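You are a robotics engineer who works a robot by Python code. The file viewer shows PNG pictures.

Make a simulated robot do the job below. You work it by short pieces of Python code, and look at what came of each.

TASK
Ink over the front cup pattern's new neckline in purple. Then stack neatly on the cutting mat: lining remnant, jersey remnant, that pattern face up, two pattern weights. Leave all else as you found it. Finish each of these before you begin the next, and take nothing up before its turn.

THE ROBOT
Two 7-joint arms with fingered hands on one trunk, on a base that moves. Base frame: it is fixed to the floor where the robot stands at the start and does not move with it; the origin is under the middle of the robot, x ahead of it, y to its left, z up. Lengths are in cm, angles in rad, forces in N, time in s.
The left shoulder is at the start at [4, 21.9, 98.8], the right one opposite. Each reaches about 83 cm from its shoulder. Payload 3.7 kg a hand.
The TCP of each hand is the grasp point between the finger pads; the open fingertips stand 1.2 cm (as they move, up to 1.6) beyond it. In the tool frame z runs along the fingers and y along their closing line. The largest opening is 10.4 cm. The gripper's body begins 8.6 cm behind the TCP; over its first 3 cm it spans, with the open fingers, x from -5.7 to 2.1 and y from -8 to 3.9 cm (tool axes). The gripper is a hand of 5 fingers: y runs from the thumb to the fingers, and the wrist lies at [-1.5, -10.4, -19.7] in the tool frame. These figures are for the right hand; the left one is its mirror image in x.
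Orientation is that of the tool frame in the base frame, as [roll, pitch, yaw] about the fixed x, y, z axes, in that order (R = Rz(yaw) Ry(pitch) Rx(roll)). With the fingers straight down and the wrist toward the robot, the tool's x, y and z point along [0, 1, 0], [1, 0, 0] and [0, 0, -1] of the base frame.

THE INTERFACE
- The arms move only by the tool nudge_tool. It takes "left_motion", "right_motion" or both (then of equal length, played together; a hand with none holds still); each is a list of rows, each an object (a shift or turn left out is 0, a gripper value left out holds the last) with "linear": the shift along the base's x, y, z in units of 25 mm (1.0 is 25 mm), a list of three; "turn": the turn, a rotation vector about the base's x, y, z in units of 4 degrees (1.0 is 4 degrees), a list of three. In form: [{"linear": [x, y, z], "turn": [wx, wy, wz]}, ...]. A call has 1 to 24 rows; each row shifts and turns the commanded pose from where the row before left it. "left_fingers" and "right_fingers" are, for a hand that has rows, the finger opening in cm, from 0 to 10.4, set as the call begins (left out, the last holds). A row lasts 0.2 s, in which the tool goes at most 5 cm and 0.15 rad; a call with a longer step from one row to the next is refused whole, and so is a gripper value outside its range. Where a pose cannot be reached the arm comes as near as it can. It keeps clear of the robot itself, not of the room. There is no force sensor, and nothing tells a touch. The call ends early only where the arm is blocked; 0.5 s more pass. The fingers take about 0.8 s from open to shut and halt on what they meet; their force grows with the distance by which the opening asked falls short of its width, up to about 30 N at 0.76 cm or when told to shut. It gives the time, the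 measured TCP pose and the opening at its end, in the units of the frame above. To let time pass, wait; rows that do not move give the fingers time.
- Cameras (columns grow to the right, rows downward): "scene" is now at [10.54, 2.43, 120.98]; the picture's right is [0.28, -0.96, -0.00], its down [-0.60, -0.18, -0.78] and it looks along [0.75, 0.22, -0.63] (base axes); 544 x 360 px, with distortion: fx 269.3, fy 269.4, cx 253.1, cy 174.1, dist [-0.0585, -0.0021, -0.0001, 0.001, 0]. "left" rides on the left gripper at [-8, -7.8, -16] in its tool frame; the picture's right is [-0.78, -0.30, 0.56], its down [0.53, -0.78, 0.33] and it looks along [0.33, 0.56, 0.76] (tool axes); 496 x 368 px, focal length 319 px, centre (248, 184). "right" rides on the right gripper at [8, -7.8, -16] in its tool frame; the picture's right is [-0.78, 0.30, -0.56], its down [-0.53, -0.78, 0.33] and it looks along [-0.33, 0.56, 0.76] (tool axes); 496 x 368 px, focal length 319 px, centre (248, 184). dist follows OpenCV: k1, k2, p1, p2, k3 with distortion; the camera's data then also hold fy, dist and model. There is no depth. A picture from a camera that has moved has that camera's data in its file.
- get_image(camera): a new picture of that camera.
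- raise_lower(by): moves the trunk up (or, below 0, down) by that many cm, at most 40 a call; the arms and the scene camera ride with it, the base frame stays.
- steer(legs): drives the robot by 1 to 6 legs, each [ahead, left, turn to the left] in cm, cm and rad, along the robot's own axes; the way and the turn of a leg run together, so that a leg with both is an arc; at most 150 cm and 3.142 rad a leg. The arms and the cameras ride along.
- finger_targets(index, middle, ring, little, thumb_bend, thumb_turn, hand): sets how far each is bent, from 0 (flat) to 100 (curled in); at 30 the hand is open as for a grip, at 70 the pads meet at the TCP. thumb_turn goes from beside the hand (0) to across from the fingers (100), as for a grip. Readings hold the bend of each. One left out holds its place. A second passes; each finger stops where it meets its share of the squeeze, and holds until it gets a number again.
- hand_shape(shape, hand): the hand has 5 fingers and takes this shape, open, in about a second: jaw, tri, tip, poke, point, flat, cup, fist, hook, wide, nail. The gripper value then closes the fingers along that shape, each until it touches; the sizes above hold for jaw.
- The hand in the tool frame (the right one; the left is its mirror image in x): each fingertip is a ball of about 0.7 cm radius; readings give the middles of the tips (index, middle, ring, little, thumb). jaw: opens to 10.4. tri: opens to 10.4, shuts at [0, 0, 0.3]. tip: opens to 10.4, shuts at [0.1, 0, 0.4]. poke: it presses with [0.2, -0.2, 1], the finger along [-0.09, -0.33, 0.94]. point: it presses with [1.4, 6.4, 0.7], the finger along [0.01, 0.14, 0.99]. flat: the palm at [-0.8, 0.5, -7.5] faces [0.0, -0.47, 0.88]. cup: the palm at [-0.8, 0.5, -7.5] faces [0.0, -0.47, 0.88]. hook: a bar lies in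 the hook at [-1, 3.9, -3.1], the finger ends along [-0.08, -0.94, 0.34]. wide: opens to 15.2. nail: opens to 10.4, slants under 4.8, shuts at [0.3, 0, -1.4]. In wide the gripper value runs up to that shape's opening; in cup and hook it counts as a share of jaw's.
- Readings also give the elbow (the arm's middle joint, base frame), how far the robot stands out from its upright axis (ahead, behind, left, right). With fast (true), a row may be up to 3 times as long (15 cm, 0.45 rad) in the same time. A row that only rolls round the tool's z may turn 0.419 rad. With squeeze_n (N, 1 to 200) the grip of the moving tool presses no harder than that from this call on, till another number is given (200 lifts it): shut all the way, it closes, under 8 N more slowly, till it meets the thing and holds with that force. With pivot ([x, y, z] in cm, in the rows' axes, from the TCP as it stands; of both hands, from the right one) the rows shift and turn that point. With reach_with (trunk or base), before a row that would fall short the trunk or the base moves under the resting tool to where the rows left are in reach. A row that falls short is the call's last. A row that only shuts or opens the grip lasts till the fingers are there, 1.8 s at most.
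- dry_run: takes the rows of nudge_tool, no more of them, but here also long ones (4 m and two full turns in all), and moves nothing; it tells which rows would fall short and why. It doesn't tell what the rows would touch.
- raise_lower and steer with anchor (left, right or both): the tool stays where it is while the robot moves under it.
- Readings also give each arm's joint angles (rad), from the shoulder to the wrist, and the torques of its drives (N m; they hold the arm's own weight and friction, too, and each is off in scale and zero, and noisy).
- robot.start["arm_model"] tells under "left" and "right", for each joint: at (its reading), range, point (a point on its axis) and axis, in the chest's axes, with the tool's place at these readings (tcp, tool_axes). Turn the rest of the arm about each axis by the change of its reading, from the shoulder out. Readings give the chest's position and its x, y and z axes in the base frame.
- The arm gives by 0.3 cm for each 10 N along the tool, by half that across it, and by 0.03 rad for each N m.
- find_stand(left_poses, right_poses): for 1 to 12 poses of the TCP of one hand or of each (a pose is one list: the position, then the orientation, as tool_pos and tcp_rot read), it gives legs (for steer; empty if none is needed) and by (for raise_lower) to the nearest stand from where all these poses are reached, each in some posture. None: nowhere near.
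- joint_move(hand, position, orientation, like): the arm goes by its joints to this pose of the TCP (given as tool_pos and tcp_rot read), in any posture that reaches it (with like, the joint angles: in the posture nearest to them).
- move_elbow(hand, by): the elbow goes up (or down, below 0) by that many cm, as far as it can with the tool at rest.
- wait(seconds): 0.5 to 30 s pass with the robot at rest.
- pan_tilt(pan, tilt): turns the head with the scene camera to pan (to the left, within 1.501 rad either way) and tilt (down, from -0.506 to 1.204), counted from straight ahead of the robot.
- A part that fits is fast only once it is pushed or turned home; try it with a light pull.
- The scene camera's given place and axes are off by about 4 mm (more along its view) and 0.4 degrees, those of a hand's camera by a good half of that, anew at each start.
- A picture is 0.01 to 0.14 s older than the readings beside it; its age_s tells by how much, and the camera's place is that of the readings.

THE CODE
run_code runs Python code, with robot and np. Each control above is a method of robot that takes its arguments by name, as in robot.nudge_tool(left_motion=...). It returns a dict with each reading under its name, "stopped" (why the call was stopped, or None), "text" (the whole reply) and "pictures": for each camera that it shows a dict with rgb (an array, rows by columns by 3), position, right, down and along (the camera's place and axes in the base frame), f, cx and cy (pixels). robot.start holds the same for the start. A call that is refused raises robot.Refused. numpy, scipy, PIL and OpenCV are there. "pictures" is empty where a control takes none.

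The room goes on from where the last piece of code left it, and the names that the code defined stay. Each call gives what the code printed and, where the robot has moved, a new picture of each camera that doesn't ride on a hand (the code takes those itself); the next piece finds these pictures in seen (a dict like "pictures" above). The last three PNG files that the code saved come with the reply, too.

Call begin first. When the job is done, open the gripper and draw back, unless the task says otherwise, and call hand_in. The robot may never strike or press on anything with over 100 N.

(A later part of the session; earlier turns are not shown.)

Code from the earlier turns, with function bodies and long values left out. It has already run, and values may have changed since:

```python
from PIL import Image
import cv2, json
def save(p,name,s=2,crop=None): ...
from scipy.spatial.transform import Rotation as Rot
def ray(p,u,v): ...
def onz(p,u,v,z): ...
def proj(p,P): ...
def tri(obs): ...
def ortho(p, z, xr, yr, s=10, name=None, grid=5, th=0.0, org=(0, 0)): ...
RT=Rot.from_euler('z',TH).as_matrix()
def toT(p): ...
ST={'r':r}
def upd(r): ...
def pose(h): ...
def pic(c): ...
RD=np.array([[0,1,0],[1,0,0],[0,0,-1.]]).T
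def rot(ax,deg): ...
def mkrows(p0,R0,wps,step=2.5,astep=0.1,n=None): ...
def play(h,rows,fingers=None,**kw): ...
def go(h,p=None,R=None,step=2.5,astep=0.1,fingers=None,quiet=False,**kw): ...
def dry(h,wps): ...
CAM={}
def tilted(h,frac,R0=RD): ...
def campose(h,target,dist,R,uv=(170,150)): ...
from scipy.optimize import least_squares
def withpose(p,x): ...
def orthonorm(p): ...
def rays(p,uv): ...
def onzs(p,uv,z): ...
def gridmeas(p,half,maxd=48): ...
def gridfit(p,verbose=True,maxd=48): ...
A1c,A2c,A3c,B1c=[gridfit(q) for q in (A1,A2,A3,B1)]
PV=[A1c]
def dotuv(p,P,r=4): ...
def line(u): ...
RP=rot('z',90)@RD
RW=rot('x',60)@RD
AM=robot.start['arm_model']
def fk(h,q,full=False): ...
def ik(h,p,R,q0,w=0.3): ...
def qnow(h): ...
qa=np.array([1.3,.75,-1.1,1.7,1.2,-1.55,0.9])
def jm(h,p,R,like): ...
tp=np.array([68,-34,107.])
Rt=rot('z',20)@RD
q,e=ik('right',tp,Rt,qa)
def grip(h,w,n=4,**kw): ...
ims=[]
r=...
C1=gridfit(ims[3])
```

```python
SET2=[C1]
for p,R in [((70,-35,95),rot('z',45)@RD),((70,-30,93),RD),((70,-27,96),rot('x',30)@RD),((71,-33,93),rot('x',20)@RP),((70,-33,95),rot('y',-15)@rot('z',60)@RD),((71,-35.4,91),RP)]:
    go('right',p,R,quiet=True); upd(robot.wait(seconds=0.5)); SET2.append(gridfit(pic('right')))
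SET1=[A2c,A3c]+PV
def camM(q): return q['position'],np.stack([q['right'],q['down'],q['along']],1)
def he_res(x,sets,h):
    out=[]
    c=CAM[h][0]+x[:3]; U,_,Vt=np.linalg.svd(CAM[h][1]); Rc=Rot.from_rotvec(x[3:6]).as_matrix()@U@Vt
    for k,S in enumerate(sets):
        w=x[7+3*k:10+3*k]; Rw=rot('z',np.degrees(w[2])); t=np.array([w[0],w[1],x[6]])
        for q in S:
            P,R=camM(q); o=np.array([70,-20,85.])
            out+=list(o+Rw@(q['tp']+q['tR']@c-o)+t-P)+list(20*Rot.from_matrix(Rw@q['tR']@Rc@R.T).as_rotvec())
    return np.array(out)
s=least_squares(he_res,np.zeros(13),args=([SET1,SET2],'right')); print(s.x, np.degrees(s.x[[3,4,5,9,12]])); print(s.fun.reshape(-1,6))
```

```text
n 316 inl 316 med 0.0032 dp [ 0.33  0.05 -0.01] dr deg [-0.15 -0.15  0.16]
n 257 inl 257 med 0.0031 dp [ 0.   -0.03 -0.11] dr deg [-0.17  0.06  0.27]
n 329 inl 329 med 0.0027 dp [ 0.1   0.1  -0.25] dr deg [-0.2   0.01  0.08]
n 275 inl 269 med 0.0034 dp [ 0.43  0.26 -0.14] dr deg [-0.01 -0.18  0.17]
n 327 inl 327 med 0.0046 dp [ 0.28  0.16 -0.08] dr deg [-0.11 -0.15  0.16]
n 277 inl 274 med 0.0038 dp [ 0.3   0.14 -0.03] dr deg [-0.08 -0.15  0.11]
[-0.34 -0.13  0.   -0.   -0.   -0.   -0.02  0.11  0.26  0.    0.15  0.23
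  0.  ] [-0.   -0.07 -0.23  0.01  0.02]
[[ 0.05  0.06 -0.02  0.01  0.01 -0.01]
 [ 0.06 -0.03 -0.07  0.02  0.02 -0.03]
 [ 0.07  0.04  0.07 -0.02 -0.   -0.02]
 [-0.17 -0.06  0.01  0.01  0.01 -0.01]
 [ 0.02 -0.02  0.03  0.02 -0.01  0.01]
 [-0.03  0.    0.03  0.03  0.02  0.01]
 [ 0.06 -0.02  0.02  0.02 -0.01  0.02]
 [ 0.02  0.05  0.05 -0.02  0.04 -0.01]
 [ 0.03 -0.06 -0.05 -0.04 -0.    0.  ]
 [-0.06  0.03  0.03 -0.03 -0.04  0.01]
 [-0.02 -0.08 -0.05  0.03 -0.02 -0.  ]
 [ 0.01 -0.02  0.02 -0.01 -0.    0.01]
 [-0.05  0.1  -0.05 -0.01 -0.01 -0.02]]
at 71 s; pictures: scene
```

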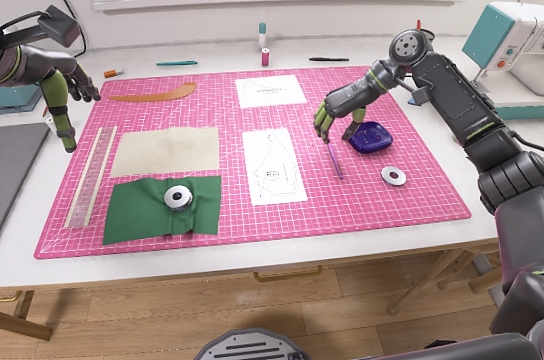

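```python
HE={}
U,_,Vt=np.linalg.svd(CAM['right'][1]); HE['right']=(CAM['right'][0]+s.x[:3],Rot.from_rotvec(s.x[3:6]).as_matrix()@U@Vt)
OFF=np.array([0.14,0.25,-0.02])
def pose(h):
    r=ST['r']; return RT.T@np.array(r[h+'_tool_pos'])+OFF, RT.T@Rot.from_euler('xyz',r[h+'_tcp_rot']).as_matrix()
def pic(c):
    q=toT(robot.get_image(camera=c)['pictures'][c]); q['position']=q['position']+OFF; q['h']=c
    if c!='scene':
        q['tp'],q['tR']=pose(c)
        if c in HE:
            q['position']=q['tp']+q['tR']@HE[c][0]; q['right'],q['down'],q['along']=(q['tR']@HE[c][1]).T
    return q
def tcpM(q,h=None):
    h=h or q['h']; P,R=camM(q); Rt=R@HE[h][1].T; return P-Rt@HE[h][0],Rt
def rel(h,d=(0,0,0),w=(0,0,0),n=1,fingers=None,**kw):
    rows=[{'linear':(RT@np.array(d,float)/n/2.5).tolist(),'turn':(RT@np.array(w,float)/n/4).tolist()}]*n
    return play(h,rows,fingers,**kw)
np.set_printoptions(precision=3,suppress=True)
def meas(h): 
    q=gridfit(pic(h),False); return q,*tcpM(q)
q,P0,R0_=meas('right'); print(P0,pose('right')[0])
for d in [(0,0,0),(0,0,0),(0,0,-.03),(0,0,-.03),(0,0,-.03),(0,0,-.03),(0,.03,0),(0,.03,0),(0,.03,0),(-.5,0,0),(-.5,0,0),(1,0,0),(0,-.09,.12),(0,0,0)]:
    r=rel('right',d); q,P,R=meas('right'); print(d,P-P0,np.degrees(Rot.from_matrix(R@R0_.T).as_rotvec()),pose('right')[0]-P0,r['t'])
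im=q['rgb'].copy(); im=cv2.resize(im,None,fx=3,fy=3,interpolation=cv2.INTER_CUBIC)
for t in ST['r']['right_fingertips']:
    X=P+R@np.array(t); uv=proj(q,X); rad=0.7*318.7/((X-q['position'])@q['along'])
    cv2.circle(im,tuple(int(round(a*3+1)) for a in uv),int(rad*3),(0,255,255),1)
Image.fromarray(im).save('a.png')
```

```text
[ 71.191 -35.18   90.915] [ 71.145 -35.069  90.86 ]
(0, 0, 0) [-0.011  0.006  0.012] [ 0.004 -0.013 -0.006] [-0.052  0.124 -0.045] 71.7
(0, 0, 0) [-0.008  0.003  0.009] [ 0.001 -0.016 -0.01 ] [-0.055  0.114 -0.045] 72.0
(0, 0, -0.03) [ 0.092 -0.004 -0.004] [ 0.027 -0.016 -0.017] [ 0.127 -0.045  0.045] 72.4
(0, 0, -0.03) [ 0.1    0.003 -0.006] [-0.    -0.011  0.   ] [ 0.127 -0.045  0.045] 72.7
(0, 0, -0.03) [ 0.102 -0.005 -0.1  ] [-0.003 -0.021 -0.012] [ 0.036  0.139 -0.085] 73.2
(0, 0, -0.03) [ 0.017  0.019 -0.137] [-0.016 -0.013  0.01 ] [-0.02   0.125 -0.185] 73.7
(0, 0.03, 0) [ 0.014  0.008 -0.132] [ 0.008 -0.021 -0.01 ] [-0.023  0.115 -0.185] 74.0
(0, 0.03, 0) [ 0.021 -0.003 -0.062] [-0.004 -0.021 -0.021] [-0.046  0.143  0.025] 74.5
(0, 0.03, 0) [-0.035  0.132 -0.074] [-0.024 -0.009  0.017] [ 0.029  0.151 -0.025] 75.2
(-0.5, 0, 0) [-0.572  0.088 -0.097] [-0.032 -0.042  0.023] [-0.633  0.172 -0.005] 75.8
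(-0.5, 0, 0) [-1.021  0.047 -0.028] [-0.023 -0.046 -0.021] [-1.027  0.039 -0.075] 76.3
(1, 0, 0) [-0.053  0.094 -0.053] [0.035 0.038 0.006] [-0.209  0.191  0.025] 76.9
(0, -0.09, 0.12) [ 0.06  -0.03   0.018] [ 0.006 -0.011 -0.01 ] [ 0.148 -0.009  0.095] 77.4
(0, 0, 0) [ 0.057 -0.03   0.027] [ 0.008 -0.023 -0.002] [ 0.148 -0.009  0.095] 77.7
at 78 s; pictures: scene, a.png
```

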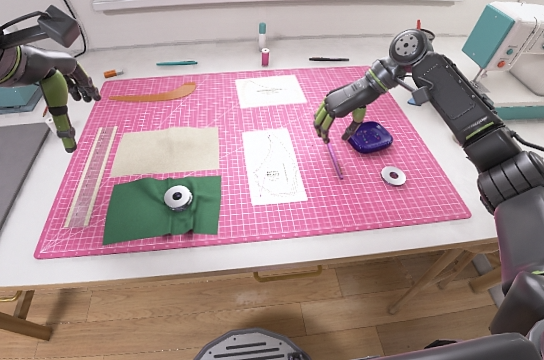

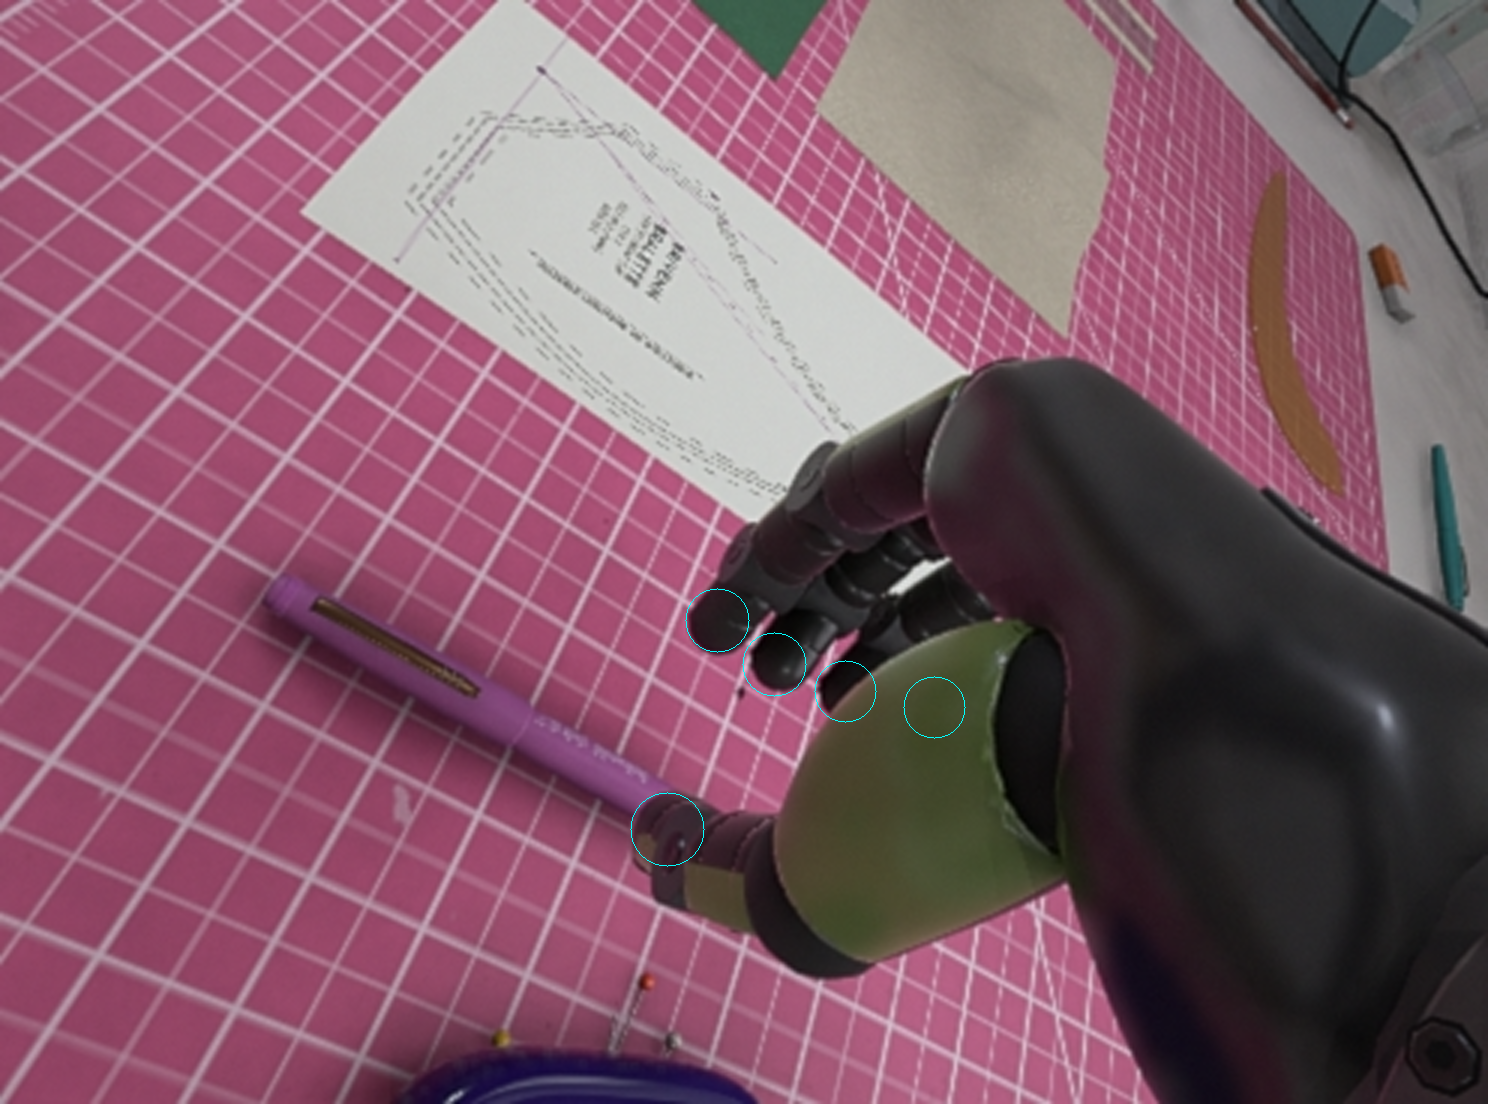

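```python
r=upd(robot.hand_shape(shape='tri',hand='right')); print(r['right_fingertips'],r['right_grip_width'])
for w in (1.1,2.6):
    r=grip('right',w,n=5); print(w,r['right_grip_width'],r['right_fingertips'],r['right_bend'])
def goM(h,p,R,n=2,**kw):
    q,P,Rm=meas(h)
    play(h,mkrows(P,Rm,[(np.array(p,float),R)],**kw))
    q,P,Rm=meas(h); print('M',P,'err',P-np.array(p),'rot',np.degrees(Rot.from_matrix(Rm@R.T).as_rotvec())); return q
def overlay(q,h,name,s=3):
    P,R=tcpM(q); im=cv2.resize(q['rgb'],None,fx=s,fy=s,interpolation=cv2.INTER_CUBIC)
    for t in ST['r'][h+'_fingertips']:
        X=P+R@np.array(t); uv=proj(q,X); rad=0.7*318.7/((X-q['position'])@q['along'])
        cv2.circle(im,tuple(int(round((a+.5)*s-.5)) for a in uv),int(rad*s),(0,255,255),1)
    Image.fromarray(im).save(name)
q=goM('right',(70.8,-35.42,87.6),RP,step=1.0); overlay(q,'right','a.png')
```

```text
[[0.83, 5.84, 0.3], [-0.94, 5.8, 0.35], [-2.52, -0.79, -5.27], [-3.6, -0.91, -5.8], [0.06, -5.78, 0.19]] 9.69
1.1 1.05 [[0.74, 1.23, 0.38], [-0.96, 1.26, 0.38], [-2.54, -0.77, -5.62], [-3.73, -0.82, -6.17], [0.0, -1.37, 0.27]] [66.0, 65.0, 95.0, 96.0, 66.0, 100.0]
2.6 2.43 [[0.85, 2.0, 0.44], [-0.86, 2.01, 0.48], [-2.54, -0.77, -5.62], [-3.73, -0.82, -6.17], [0.01, -2.09, 0.35]] [60.0, 60.0, 95.0, 96.0, 61.0, 100.0]
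M [ 70.734 -35.33   87.596] err [-0.066  0.09  -0.004] rot [-0.052  0.215  0.209]
at 84 s; pictures: scene, a.png
```

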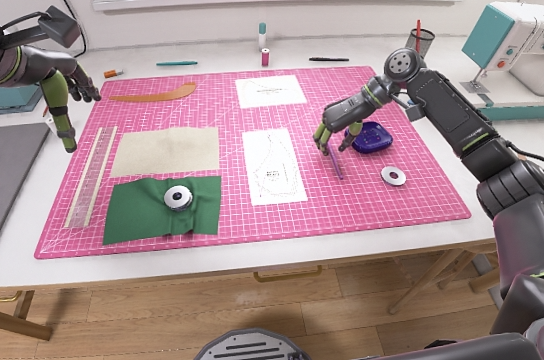

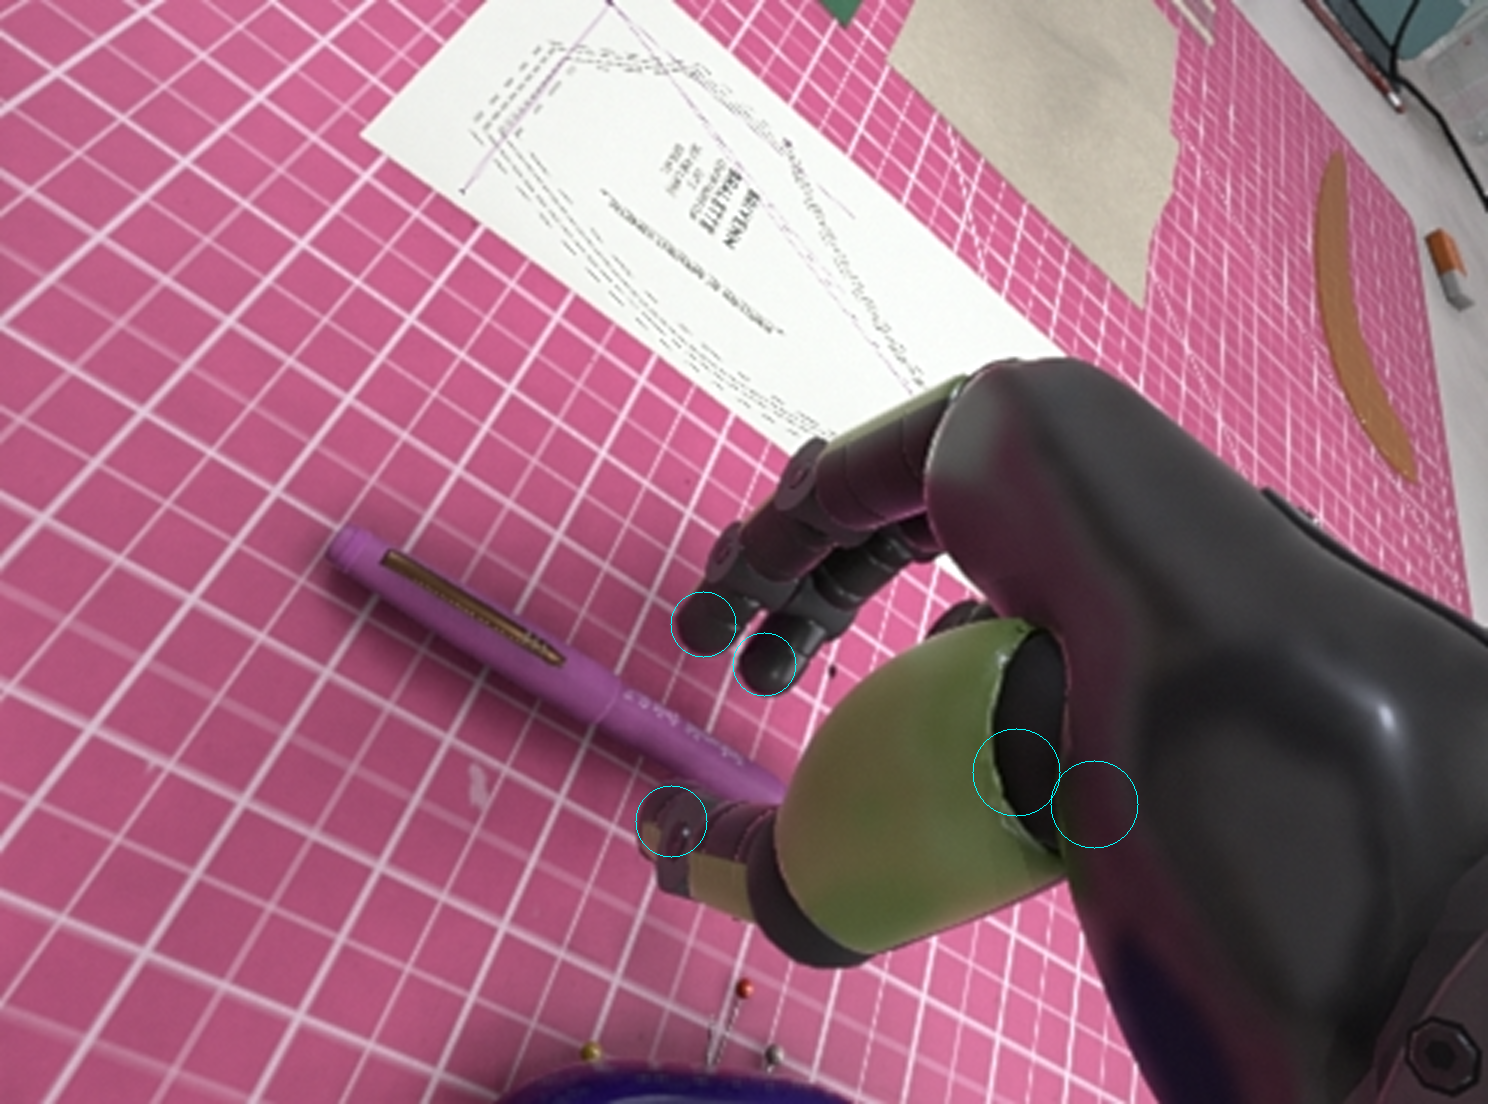

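```python
z=87.6
for dz in (0.6,0.3,0.15,0.15,0.1):
    r=rel('right',(0,-0.02,-dz),n=2); z-=dz; q,P,R=meas('right'); print(round(z,2),P,r['right_joint torques'],r['right_fingertips'][0],r['right_fingertips'][4])
overlay(q,'right','a.png')
```

```text
87.0 [ 70.733 -35.35   87.073] [12.51, 4.75, 5.34, 2.19, 0.97, -0.01, 0.07] [0.85, 2.0, 0.44] [0.01, -2.09, 0.35]
86.7 [ 70.735 -35.436  86.77 ] [12.26, 4.58, 5.21, 2.55, 0.91, -0.03, 0.16] [0.85, 2.0, 0.44] [0.01, -2.09, 0.35]
86.55 [ 70.737 -35.474  86.605] [12.56, 6.05, 5.48, 2.27, 1.12, -0.13, 0.09] [0.85, 2.0, 0.44] [0.01, -2.09, 0.35]
86.4 [ 70.734 -35.51   86.483] [12.74, 4.84, 5.28, 2.47, 1.02, -0.08, 0.12] [0.85, 2.0, 0.44] [0.01, -2.09, 0.35]
86.3 [ 70.738 -35.494  86.462] [12.1, 4.81, 4.61, 2.01, 0.69, -0.17, 0.11] [0.85, 2.0, 0.44] [0.01, -2.09, 0.35]
at 87 s; pictures: scene, a.png
```

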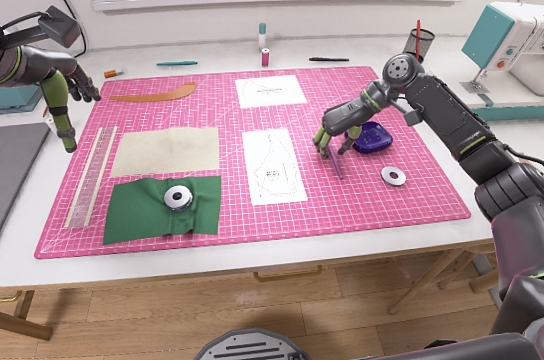

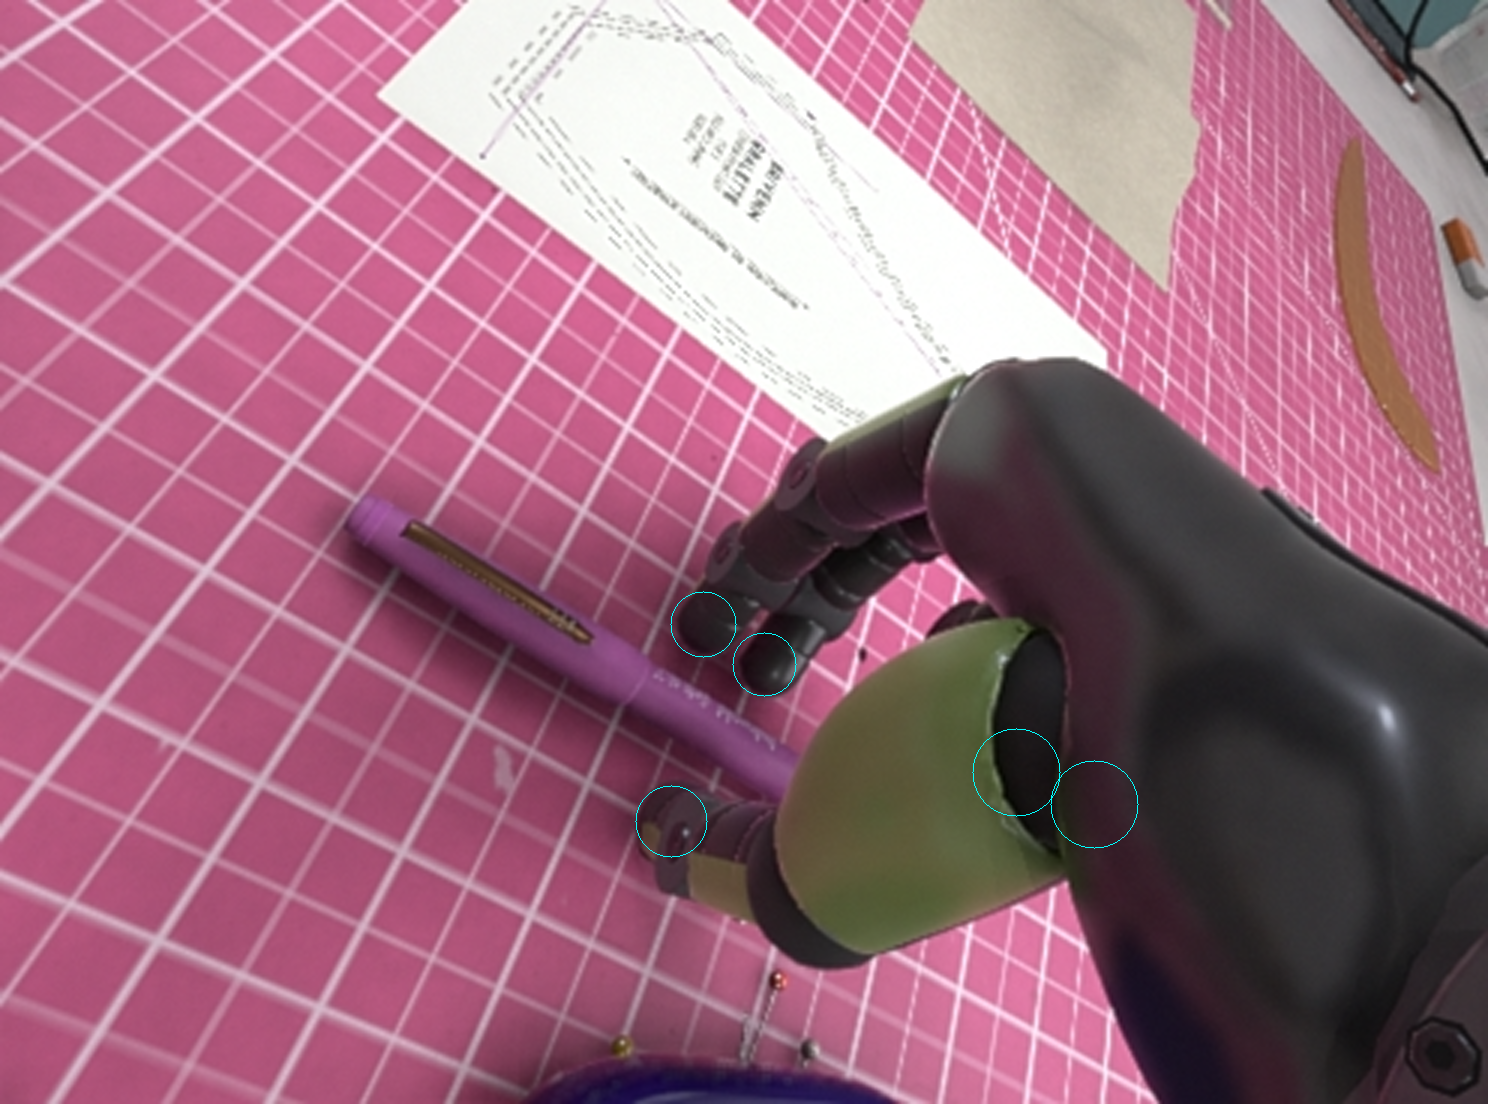

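```python
rel('right',(0,0.05,0.03))
r=grip('right',1.4,n=3); print(r['right_grip_width'],r['right_fingertips'])
r=grip('right',0,n=5,squeeze_n=20); print(r['right_grip_width'],r['right_fingertips'])
q1=pic('right')
r=rel('right',(0,0,3),n=5); print(r['right_grip_width'],r['right_fingertips'])
q2=pic('right')
def side(qs,name,s=2,crop=None):
    ims=[q['rgb'] if crop is None else q['rgb'][crop[1]:crop[3],crop[0]:crop[2]] for q in qs]
    H=max(i.shape[0] for i in ims); ims=[np.pad(i,((0,H-i.shape[0]),(0,0),(0,0))) for i in ims]
    im=np.hstack(ims); Image.fromarray(im).resize((int(im.shape[1]*s),int(im.shape[0]*s)),Image.LANCZOS).save(name)
side([q1,q2],'a.png')
```

```text
1.35 [[0.77, 1.13, 0.3], [-0.92, 1.1, 0.21], [-2.5, -0.7, -6.05], [-3.59, -0.7, -6.53], [0.1, -0.79, 0.15]]
0.85 [[0.94, 0.97, 0.39], [-0.87, 0.99, 0.27], [-2.49, -0.52, -6.34], [-3.72, -0.51, -7.02], [0.11, -0.87, 0.18]]
0.0 [[0.77, 0.44, 0.42], [-0.93, 0.45, 0.3], [-2.55, -0.7, -5.68], [-3.62, -0.74, -6.24], [-0.02, -0.5, 0.21]]
at 92 s; pictures: scene, a.png
```

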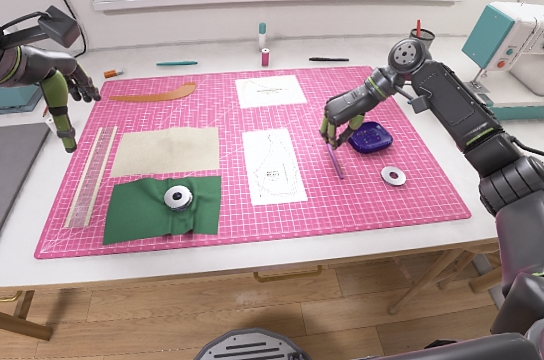

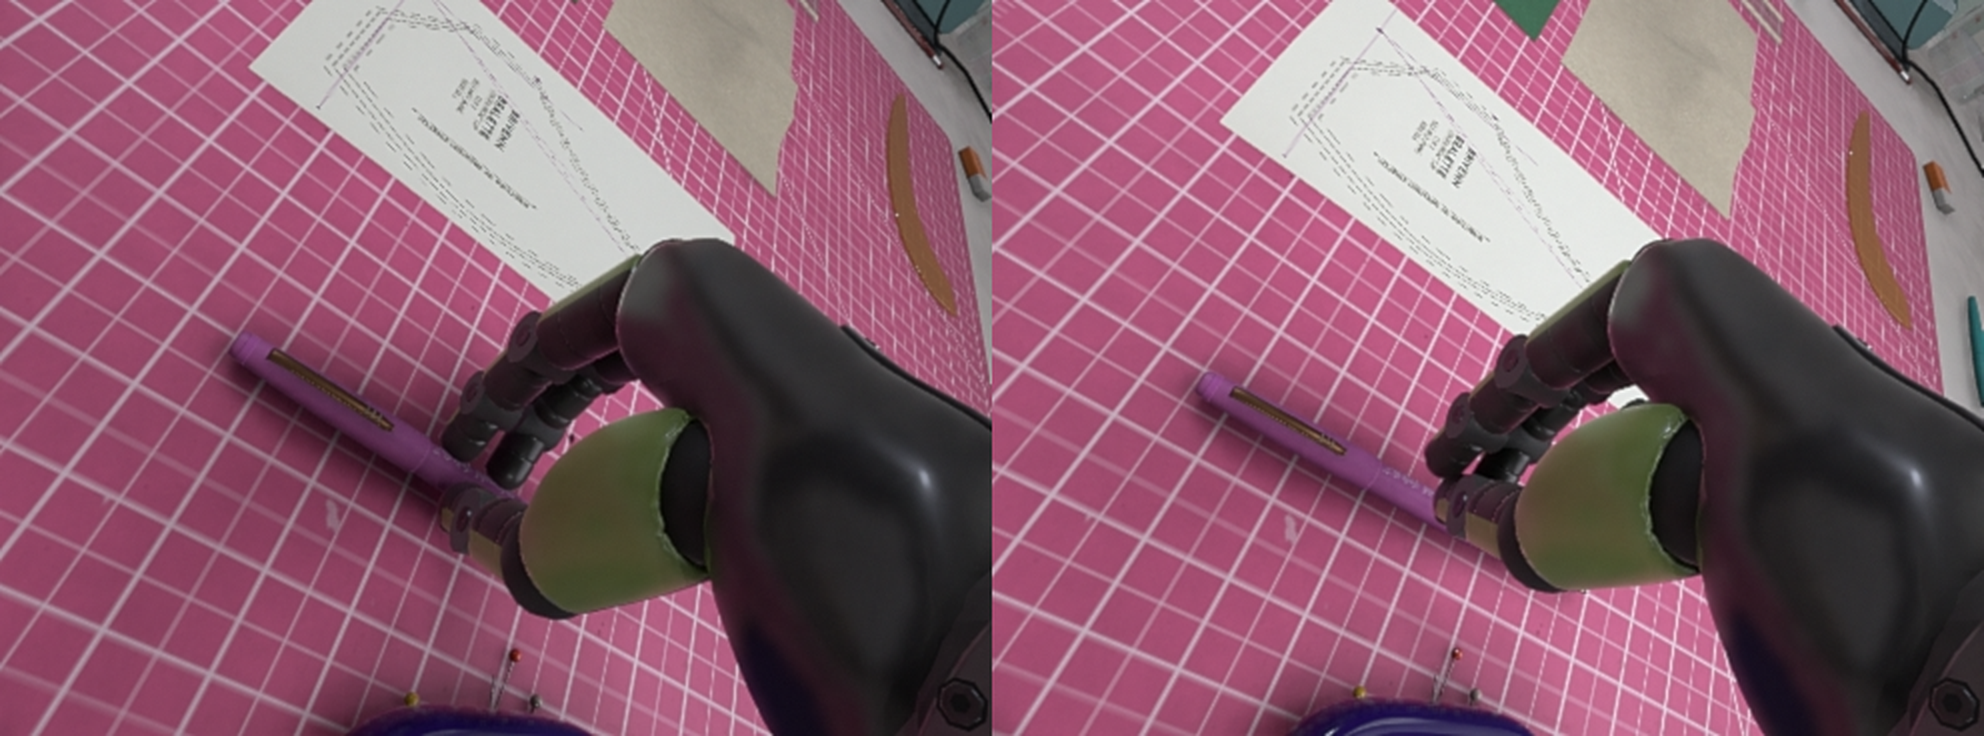

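```python
rel('right',(0,0,3),n=3)
r=upd(robot.hand_shape(shape='nail',hand='right')); print(r['right_fingertips'],r['right_grip_width'])
qs=[]
for w in (4.8,3,2.1,1.0,0):
    r=grip('right',w,n=5); print(w,r['right_grip_width'],r['right_fingertips'],r['right_bend']); qs.append(pic('right'))
side([qs[0],qs[2],qs[3],qs[4]],'a.png',2.2,(170,110,370,340))
```

```text
[[0.15, 5.45, 0.42], [-0.93, -0.42, -4.49], [-2.5, -0.64, -5.8], [-3.59, -0.77, -6.32], [-0.12, -5.54, 0.31]] 9.5
4.8 4.85 [[0.11, 3.08, -1.46], [-0.96, -0.42, -4.73], [-2.45, -0.73, -5.42], [-3.73, -0.72, -6.08], [0.0, -3.19, -1.37]] [60.0, 93.0, 95.0, 96.0, 38.0, 100.0]
3 3.02 [[0.2, 2.22, -1.35], [-0.96, -0.42, -4.73], [-2.45, -0.73, -5.42], [-3.52, -0.82, -6.23], [0.19, -2.25, -1.46]] [70.0, 93.0, 95.0, 96.0, 50.0, 100.0]
2.1 2.1 [[0.32, 1.85, -1.36], [-0.96, -0.42, -4.73], [-2.45, -0.73, -5.42], [-3.52, -0.82, -6.23], [0.24, -1.83, -1.49]] [72.0, 93.0, 95.0, 96.0, 50.0, 100.0]
1.0 0.96 [[0.29, 1.13, -1.43], [-0.96, -0.42, -4.73], [-2.45, -0.73, -5.42], [-3.68, -0.89, -6.19], [0.24, -1.32, -1.54]] [74.0, 93.0, 95.0, 96.0, 50.0, 100.0]
0 0.01 [[0.44, 0.34, -1.39], [-0.83, -0.4, -5.49], [-2.48, -0.67, -6.3], [-3.54, -0.73, -6.74], [0.22, -0.59, -1.54]] [77.0, 98.0, 100.0, 100.0, 52.0, 100.0]
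at 104 s; pictures: scene, a.png
```

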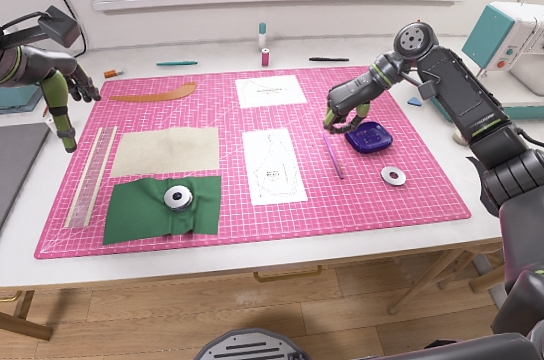

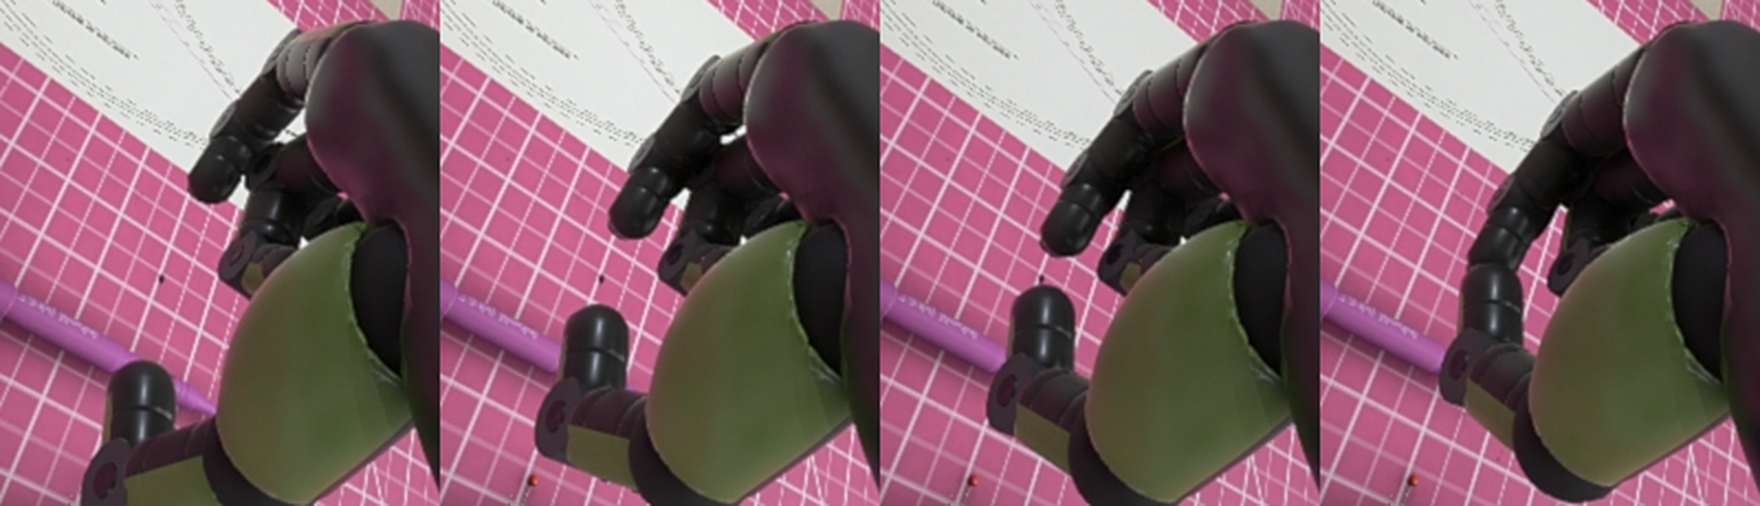

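```python
r=grip('right',2.2,n=5); print(r['right_fingertips'])
q,P,R=meas('right'); ortho(q,85.85,(61,83),(-44,-29),35,'b.png',grid=1)
q=goM('right',(70.3,-35.42,85.4),RP,step=1.0)
z=85.4
for dz in (0.3,0.2,0.15,0.15):
    r=rel('right',(0,0,-dz),n=2); z-=dz; q,P,R=meas('right'); print(round(z,2),P,r['right_joint torques'],r['right_fingertips'][0],r['right_fingertips'][4])
    if P[2]-z>0.17: break
overlay(q,'right','a.png')
```

```text
[[0.32, 1.92, -1.33], [-0.8, -0.33, -4.79], [-2.52, -0.7, -5.43], [-3.78, -0.74, -6.15], [0.16, -1.91, -1.56]]
M [ 70.389 -35.593  85.266] err [ 0.089 -0.173 -0.134] rot [-0.039 -0.209  0.231]
85.1 [ 70.4   -35.574  85.015] [12.35, 5.3, 5.38, 2.38, 0.99, -0.05, 0.09] [0.32, 1.92, -1.33] [0.16, -1.91, -1.56]
84.9 [ 70.397 -35.575  84.893] [12.28, 5.2, 5.4, 2.32, 0.98, -0.04, 0.07] [0.32, 1.92, -1.33] [0.16, -1.91, -1.56]
84.75 [ 70.401 -35.574  84.723] [12.24, 5.18, 5.36, 2.24, 1.0, -0.05, 0.08] [0.32, 1.92, -1.33] [0.16, -1.91, -1.56]
84.6 [ 70.415 -35.466  84.633] [11.95, 6.5, 5.24, 1.97, 0.9, -0.21, 0.06] [0.32, 1.92, -1.33] [0.16, -1.91, -1.56]
at 110 s; pictures: scene, b.png, a.png
```

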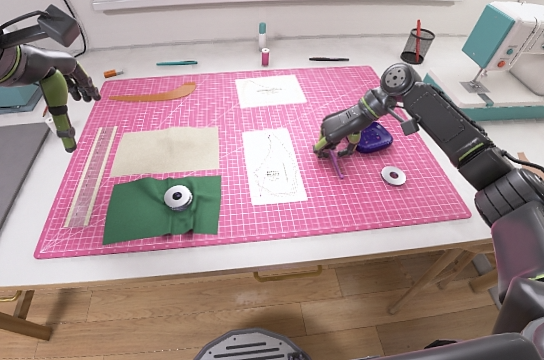

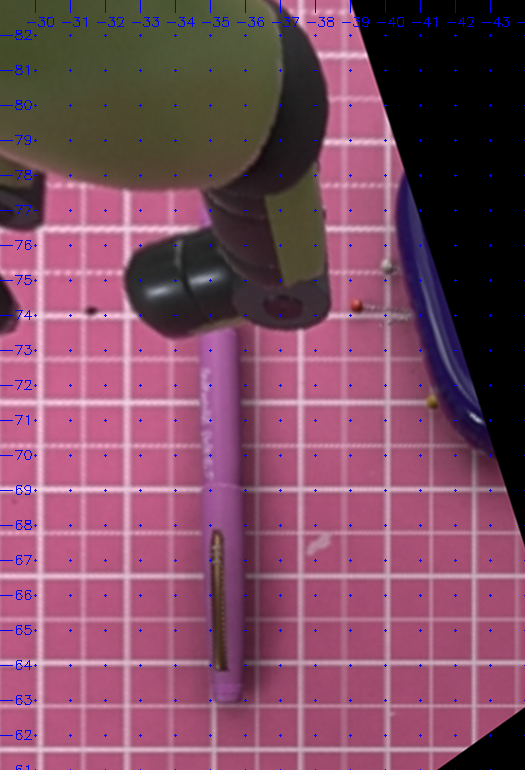

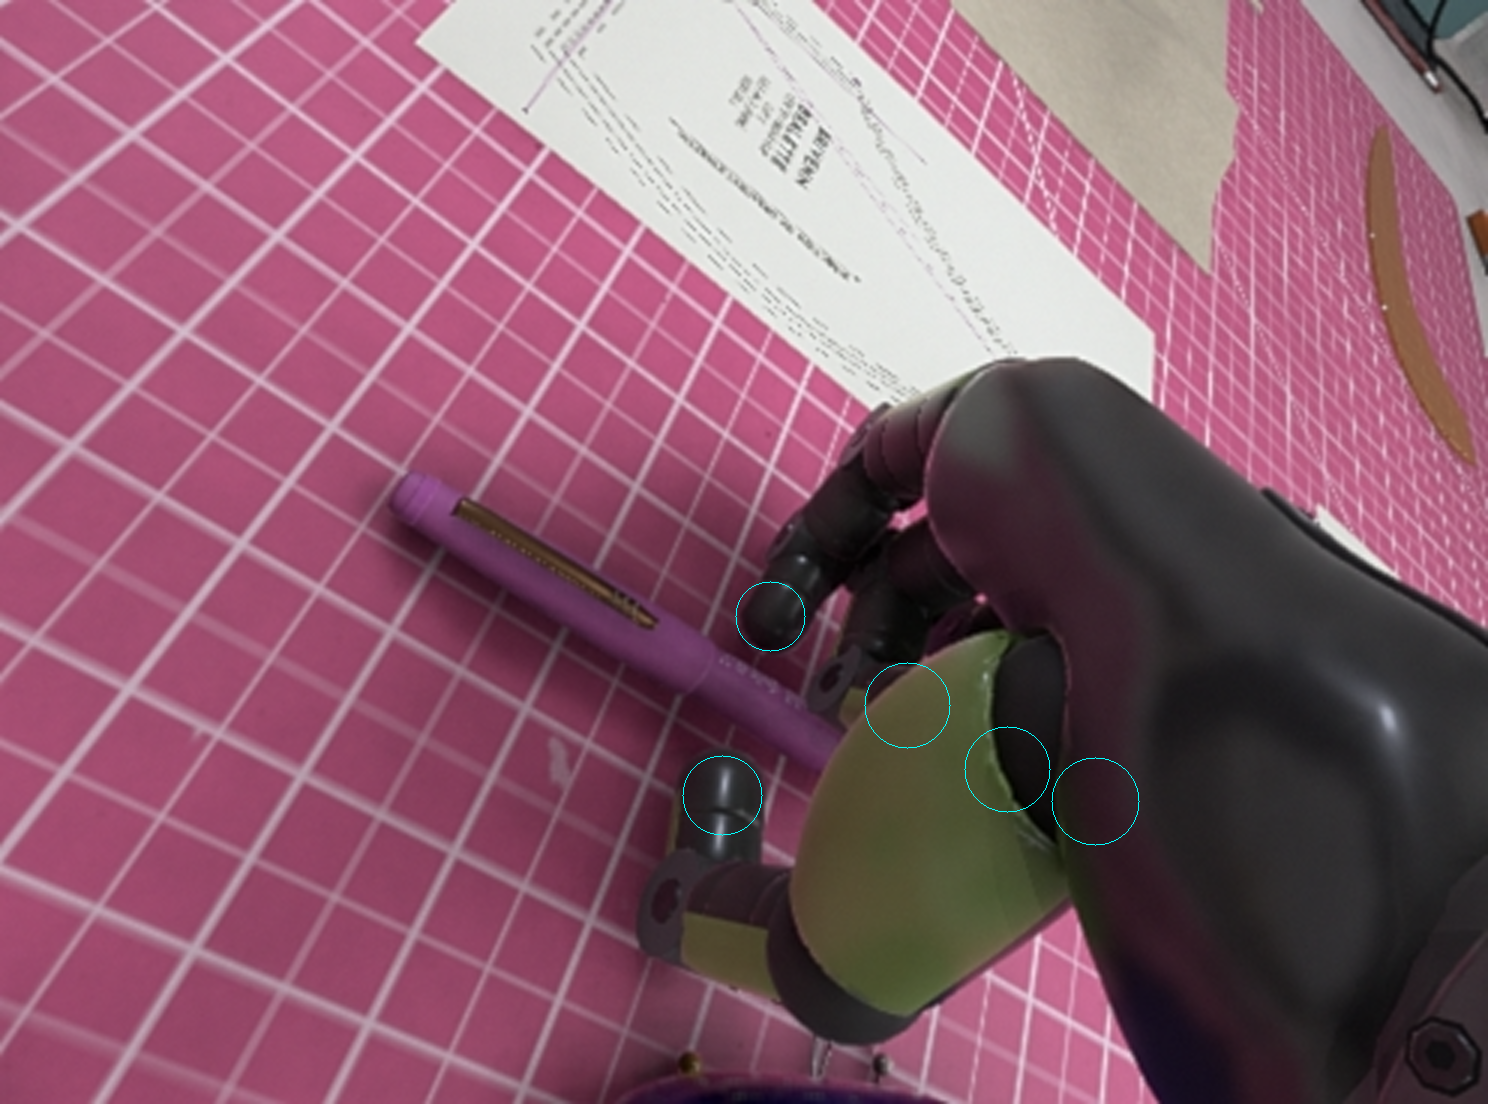

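```python
r=rel('right',(0,0.1,-0.1),n=1); q,P,R=meas('right'); print(P,r['right_joint torques'])
r=grip('right',0,n=6,squeeze_n=5); print(r['right_grip_width'],r['right_fingertips'])
q1=pic('right')
r=rel('right',(0,0,1.6),n=2); print(r['right_grip_width'],r['right_fingertips'])
q2=pic('right'); side([q1,q2],'a.png')
```

```text
[ 70.391 -35.39   84.542] [11.59, 5.08, 4.58, 1.78, 0.55, -0.11, 0.06]
0.68 [[0.43, 0.88, -1.42], [-0.79, -0.45, -5.36], [-2.39, -0.77, -6.2], [-3.63, -0.73, -6.68], [0.4, -1.24, -1.49]]
0.5 [[0.41, 0.78, -1.29], [-0.83, -0.29, -5.68], [-2.49, -0.61, -6.44], [-3.67, -0.59, -6.88], [0.21, -1.23, -1.47]]
at 114 s; pictures: scene, a.png
```

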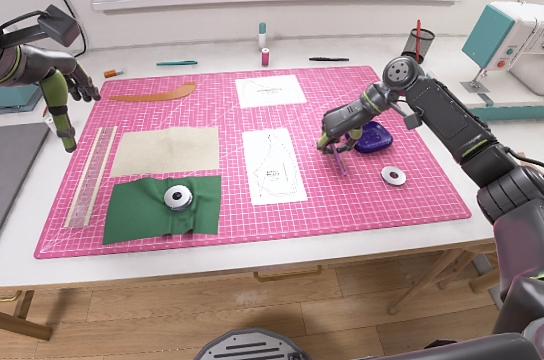

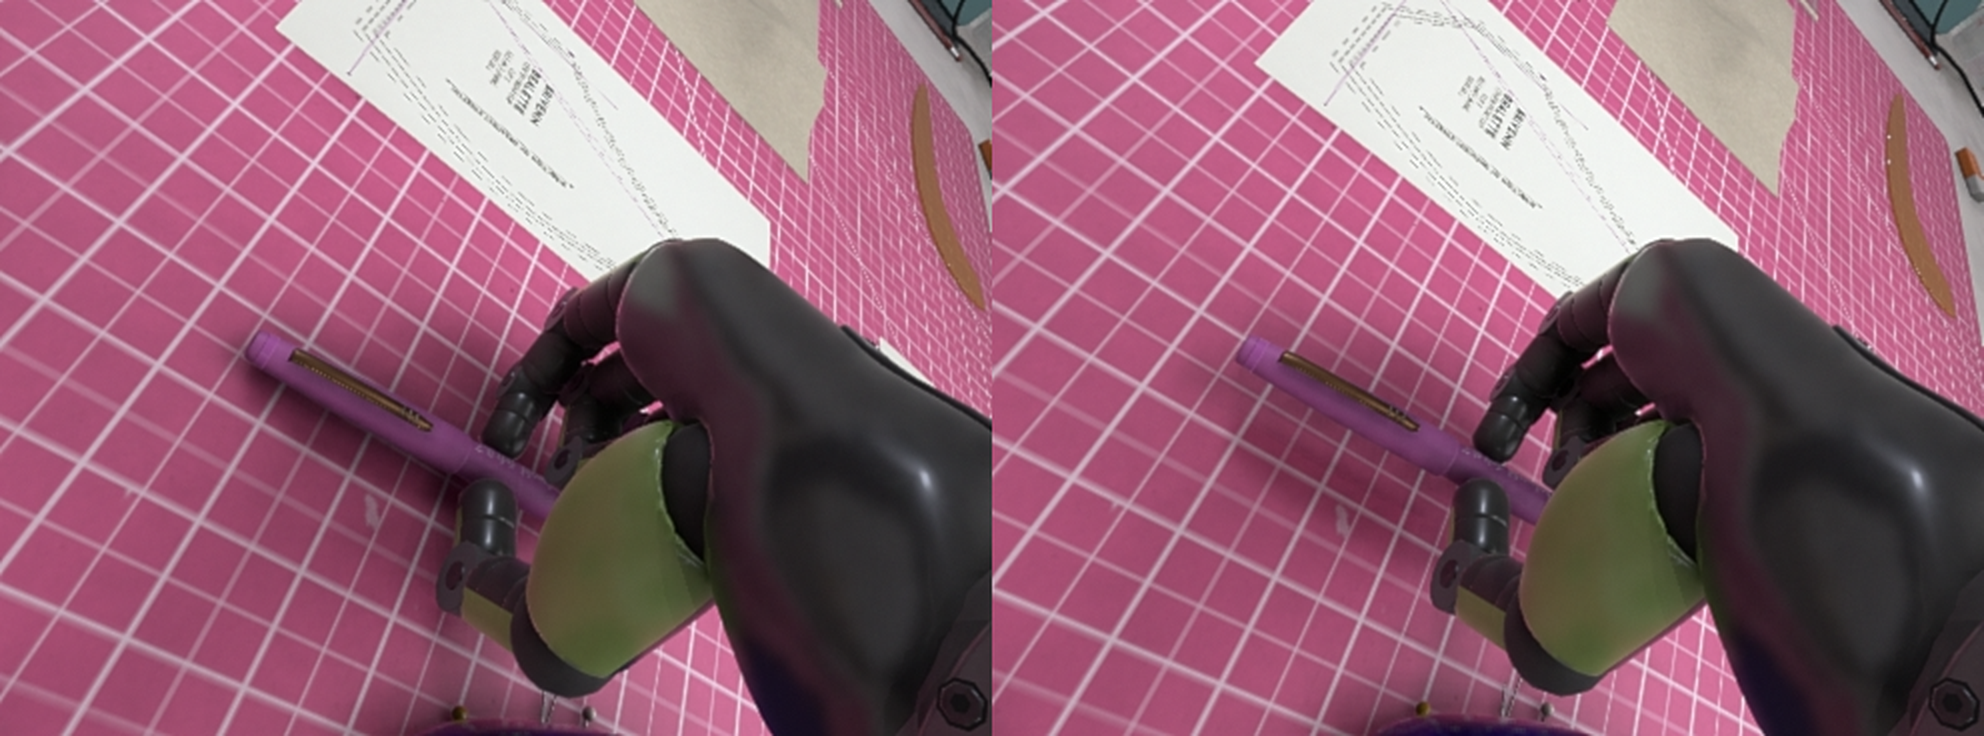

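```python
def chk(h,p,R,q0=None,nm=''):
    q,e=ik(h,np.array(p,float)-OFF,R,qnow(h) if q0 is None else q0); print(nm,h,np.round(q,2),round(e,2),'elbow',np.round(fk(h,q,True)[2][3],1)); return q
for y in (0,-20,-35):
    chk('right',(58,-35,84.6),rot('z',y)@RD,nm=y); chk('left',(59,-32,84.6),rot('z',y)@RD,nm=y)
chk('left',(68,-5,92),rot('x',-20)@rot('z',-90)@RD); chk('right',(61,-5,92),rot('x',20)@RP)
chk('left',(68,-30,90),rot('x',-20)@rot('z',-90)@RD); chk('right',(61,-30,90),rot('x',20)@RP)
for yw in (0,-30,-60):
  for u in (60.5,79):
    Rw=rot('z',yw)@rot('y',-45)@RP; chk('right',np.array([u,line(u),85.35])-Rw@[4.5,0,0],Rw,nm=(yw,u))
```

```text
0 right [ 0.09  0.42 -0.03  2.33  0.34 -1.72  0.31] 0.02 elbow [ 26.4 -45.   85.6]
0 left [ 1.23 -0.37 -1.58  1.29  0.59 -1.64  1.63] 0.01 elbow [ 49.1  -1.4 104.4]
-20 right [ 0.14  0.37 -0.16  2.34  0.05 -1.86  0.61] 0.02 elbow [ 27.9 -43.3  85.1]
-20 left [ 1.22 -0.25 -1.56  1.42  0.59 -1.45  1.33] 0.01 elbow [ 50.3   2.1 103.7]
-35 right [ 0.21  0.38 -0.29  2.31 -0.09 -2.    0.87] 0.02 elbow [ 29.9 -43.3  85.6]
-35 left [ 1.21 -0.18 -1.53  1.46  0.65 -1.3   1.07] 0.01 elbow [ 50.8   4.3 103.3]
 left [ 0.91  0.49 -0.71  1.47  1.7  -1.32 -0.93] 0.02 elbow [45.4 25.6 97.9]
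 right [ 0.9   0.43 -0.89  1.74  1.53 -1.12 -0.61] 0.01 elbow [ 45.7 -43.7  96.8]
 left [ 1.07 -0.07 -0.99  1.06  1.48 -1.02 -0.8 ] 0.03 elbow [ 50.1   7.9 100.1]
 right [ 0.72  0.98 -0.69  1.66  2.06 -1.29 -1.19] 0.01 elbow [ 35.4 -57.8 101.3]
(0, 60.5) right [ 0.5   0.62 -0.71  2.21  0.68 -1.09 -0.8 ] 0.02 elbow [ 35.9 -49.4  91.6]
(0, 79) right [ 0.92  0.55 -0.86  1.44  1.19 -0.83 -1.28] 0.01 elbow [ 44.9 -47.3  98.4]
(-30, 60.5) right [ 0.51  0.46 -0.87  2.28  0.07 -1.46 -0.25] 0.02 elbow [ 37.3 -44.7  89.5]
(-30, 79) right [ 0.8   0.43 -0.78  1.61  0.4  -1.05 -0.51] 0.02 elbow [ 44.1 -43.9  94.8]
(-60, 60.5) right [ 0.76  0.33 -1.18  2.15 -0.14 -1.95  0.27] 0.02 elbow [ 43.6 -40.5  92.6]
(-60, 79) right [ 0.95  0.33 -1.02  1.54  0.07 -1.42  0.12] 0.02 elbow [ 47.4 -40.7  97.4]
at 114 s; pictures: none, as the robot has not moved
```

```python
go('right',(66,-35.4,88),RP,step=1.0)
Rl=rot('z',-20)@RD
r=go('right',(60,-35,88),Rl,step=1.0,astep=0.1)
print(r['right_joint angles'],RT.T@np.array(r['right_elbow']))
q,P,R=meas('right'); save(q,'a.png',2)
```

```text
right at [ 65.907 -35.311  88.05 ] err [-0.093  0.089  0.05 ] ang 0.48 w 0.51
right at [ 59.98  -34.857  88.1  ] err [-0.02   0.143  0.1  ] ang 0.43 w 0.51
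[0.702, 0.984, -0.838, 2.314, 0.564, -1.717, 1.321] [ 35.016 -57.514 100.78 ]
at 119 s; pictures: scene, a.png
```

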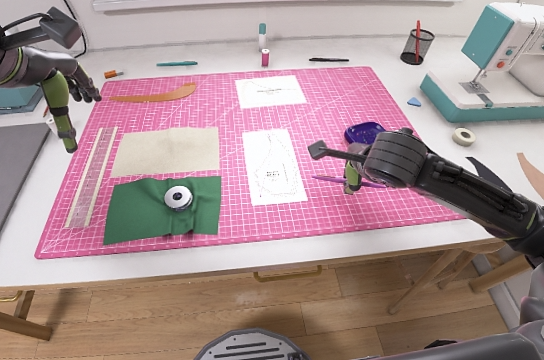

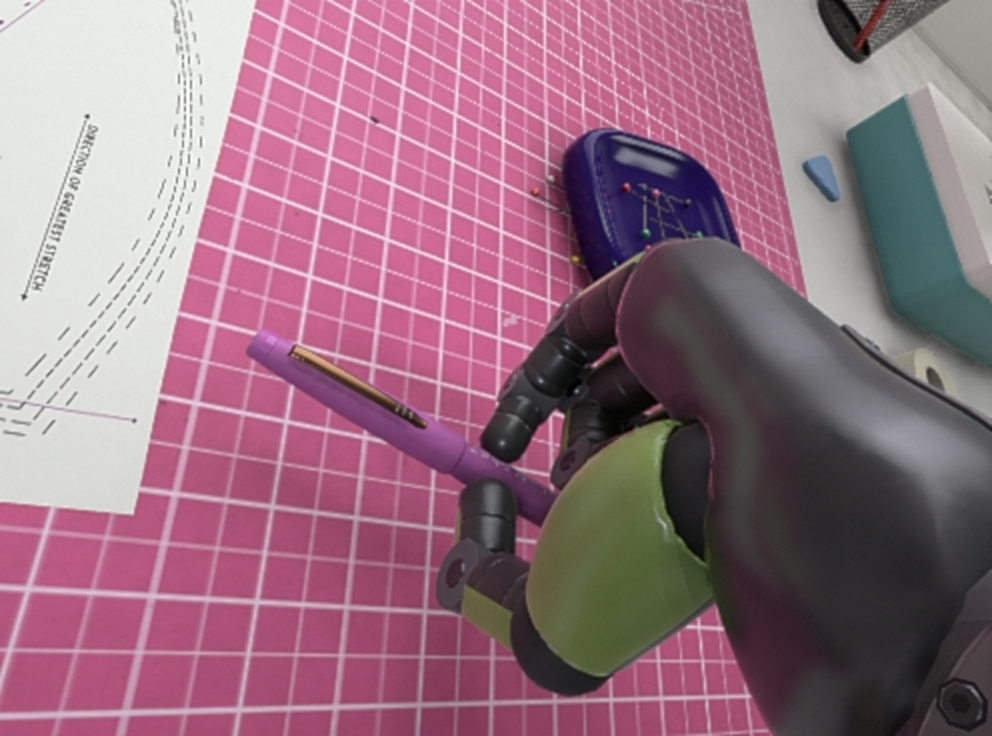

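```python
goM('right',(60,-35,84.68),Rl,step=0.6)
r=grip('right',2.4,n=5); 
rel('right',(0,0,6),n=6)
q,P,R=meas('right'); ortho(q,85.85,(52,68),(-48,-24),40,'a.png',grid=1);
```

```text
M [ 60.071 -35.053  84.759] err [ 0.071 -0.053  0.079] rot [-0.006  0.244  0.216]
at 124 s; pictures: scene, a.png
```

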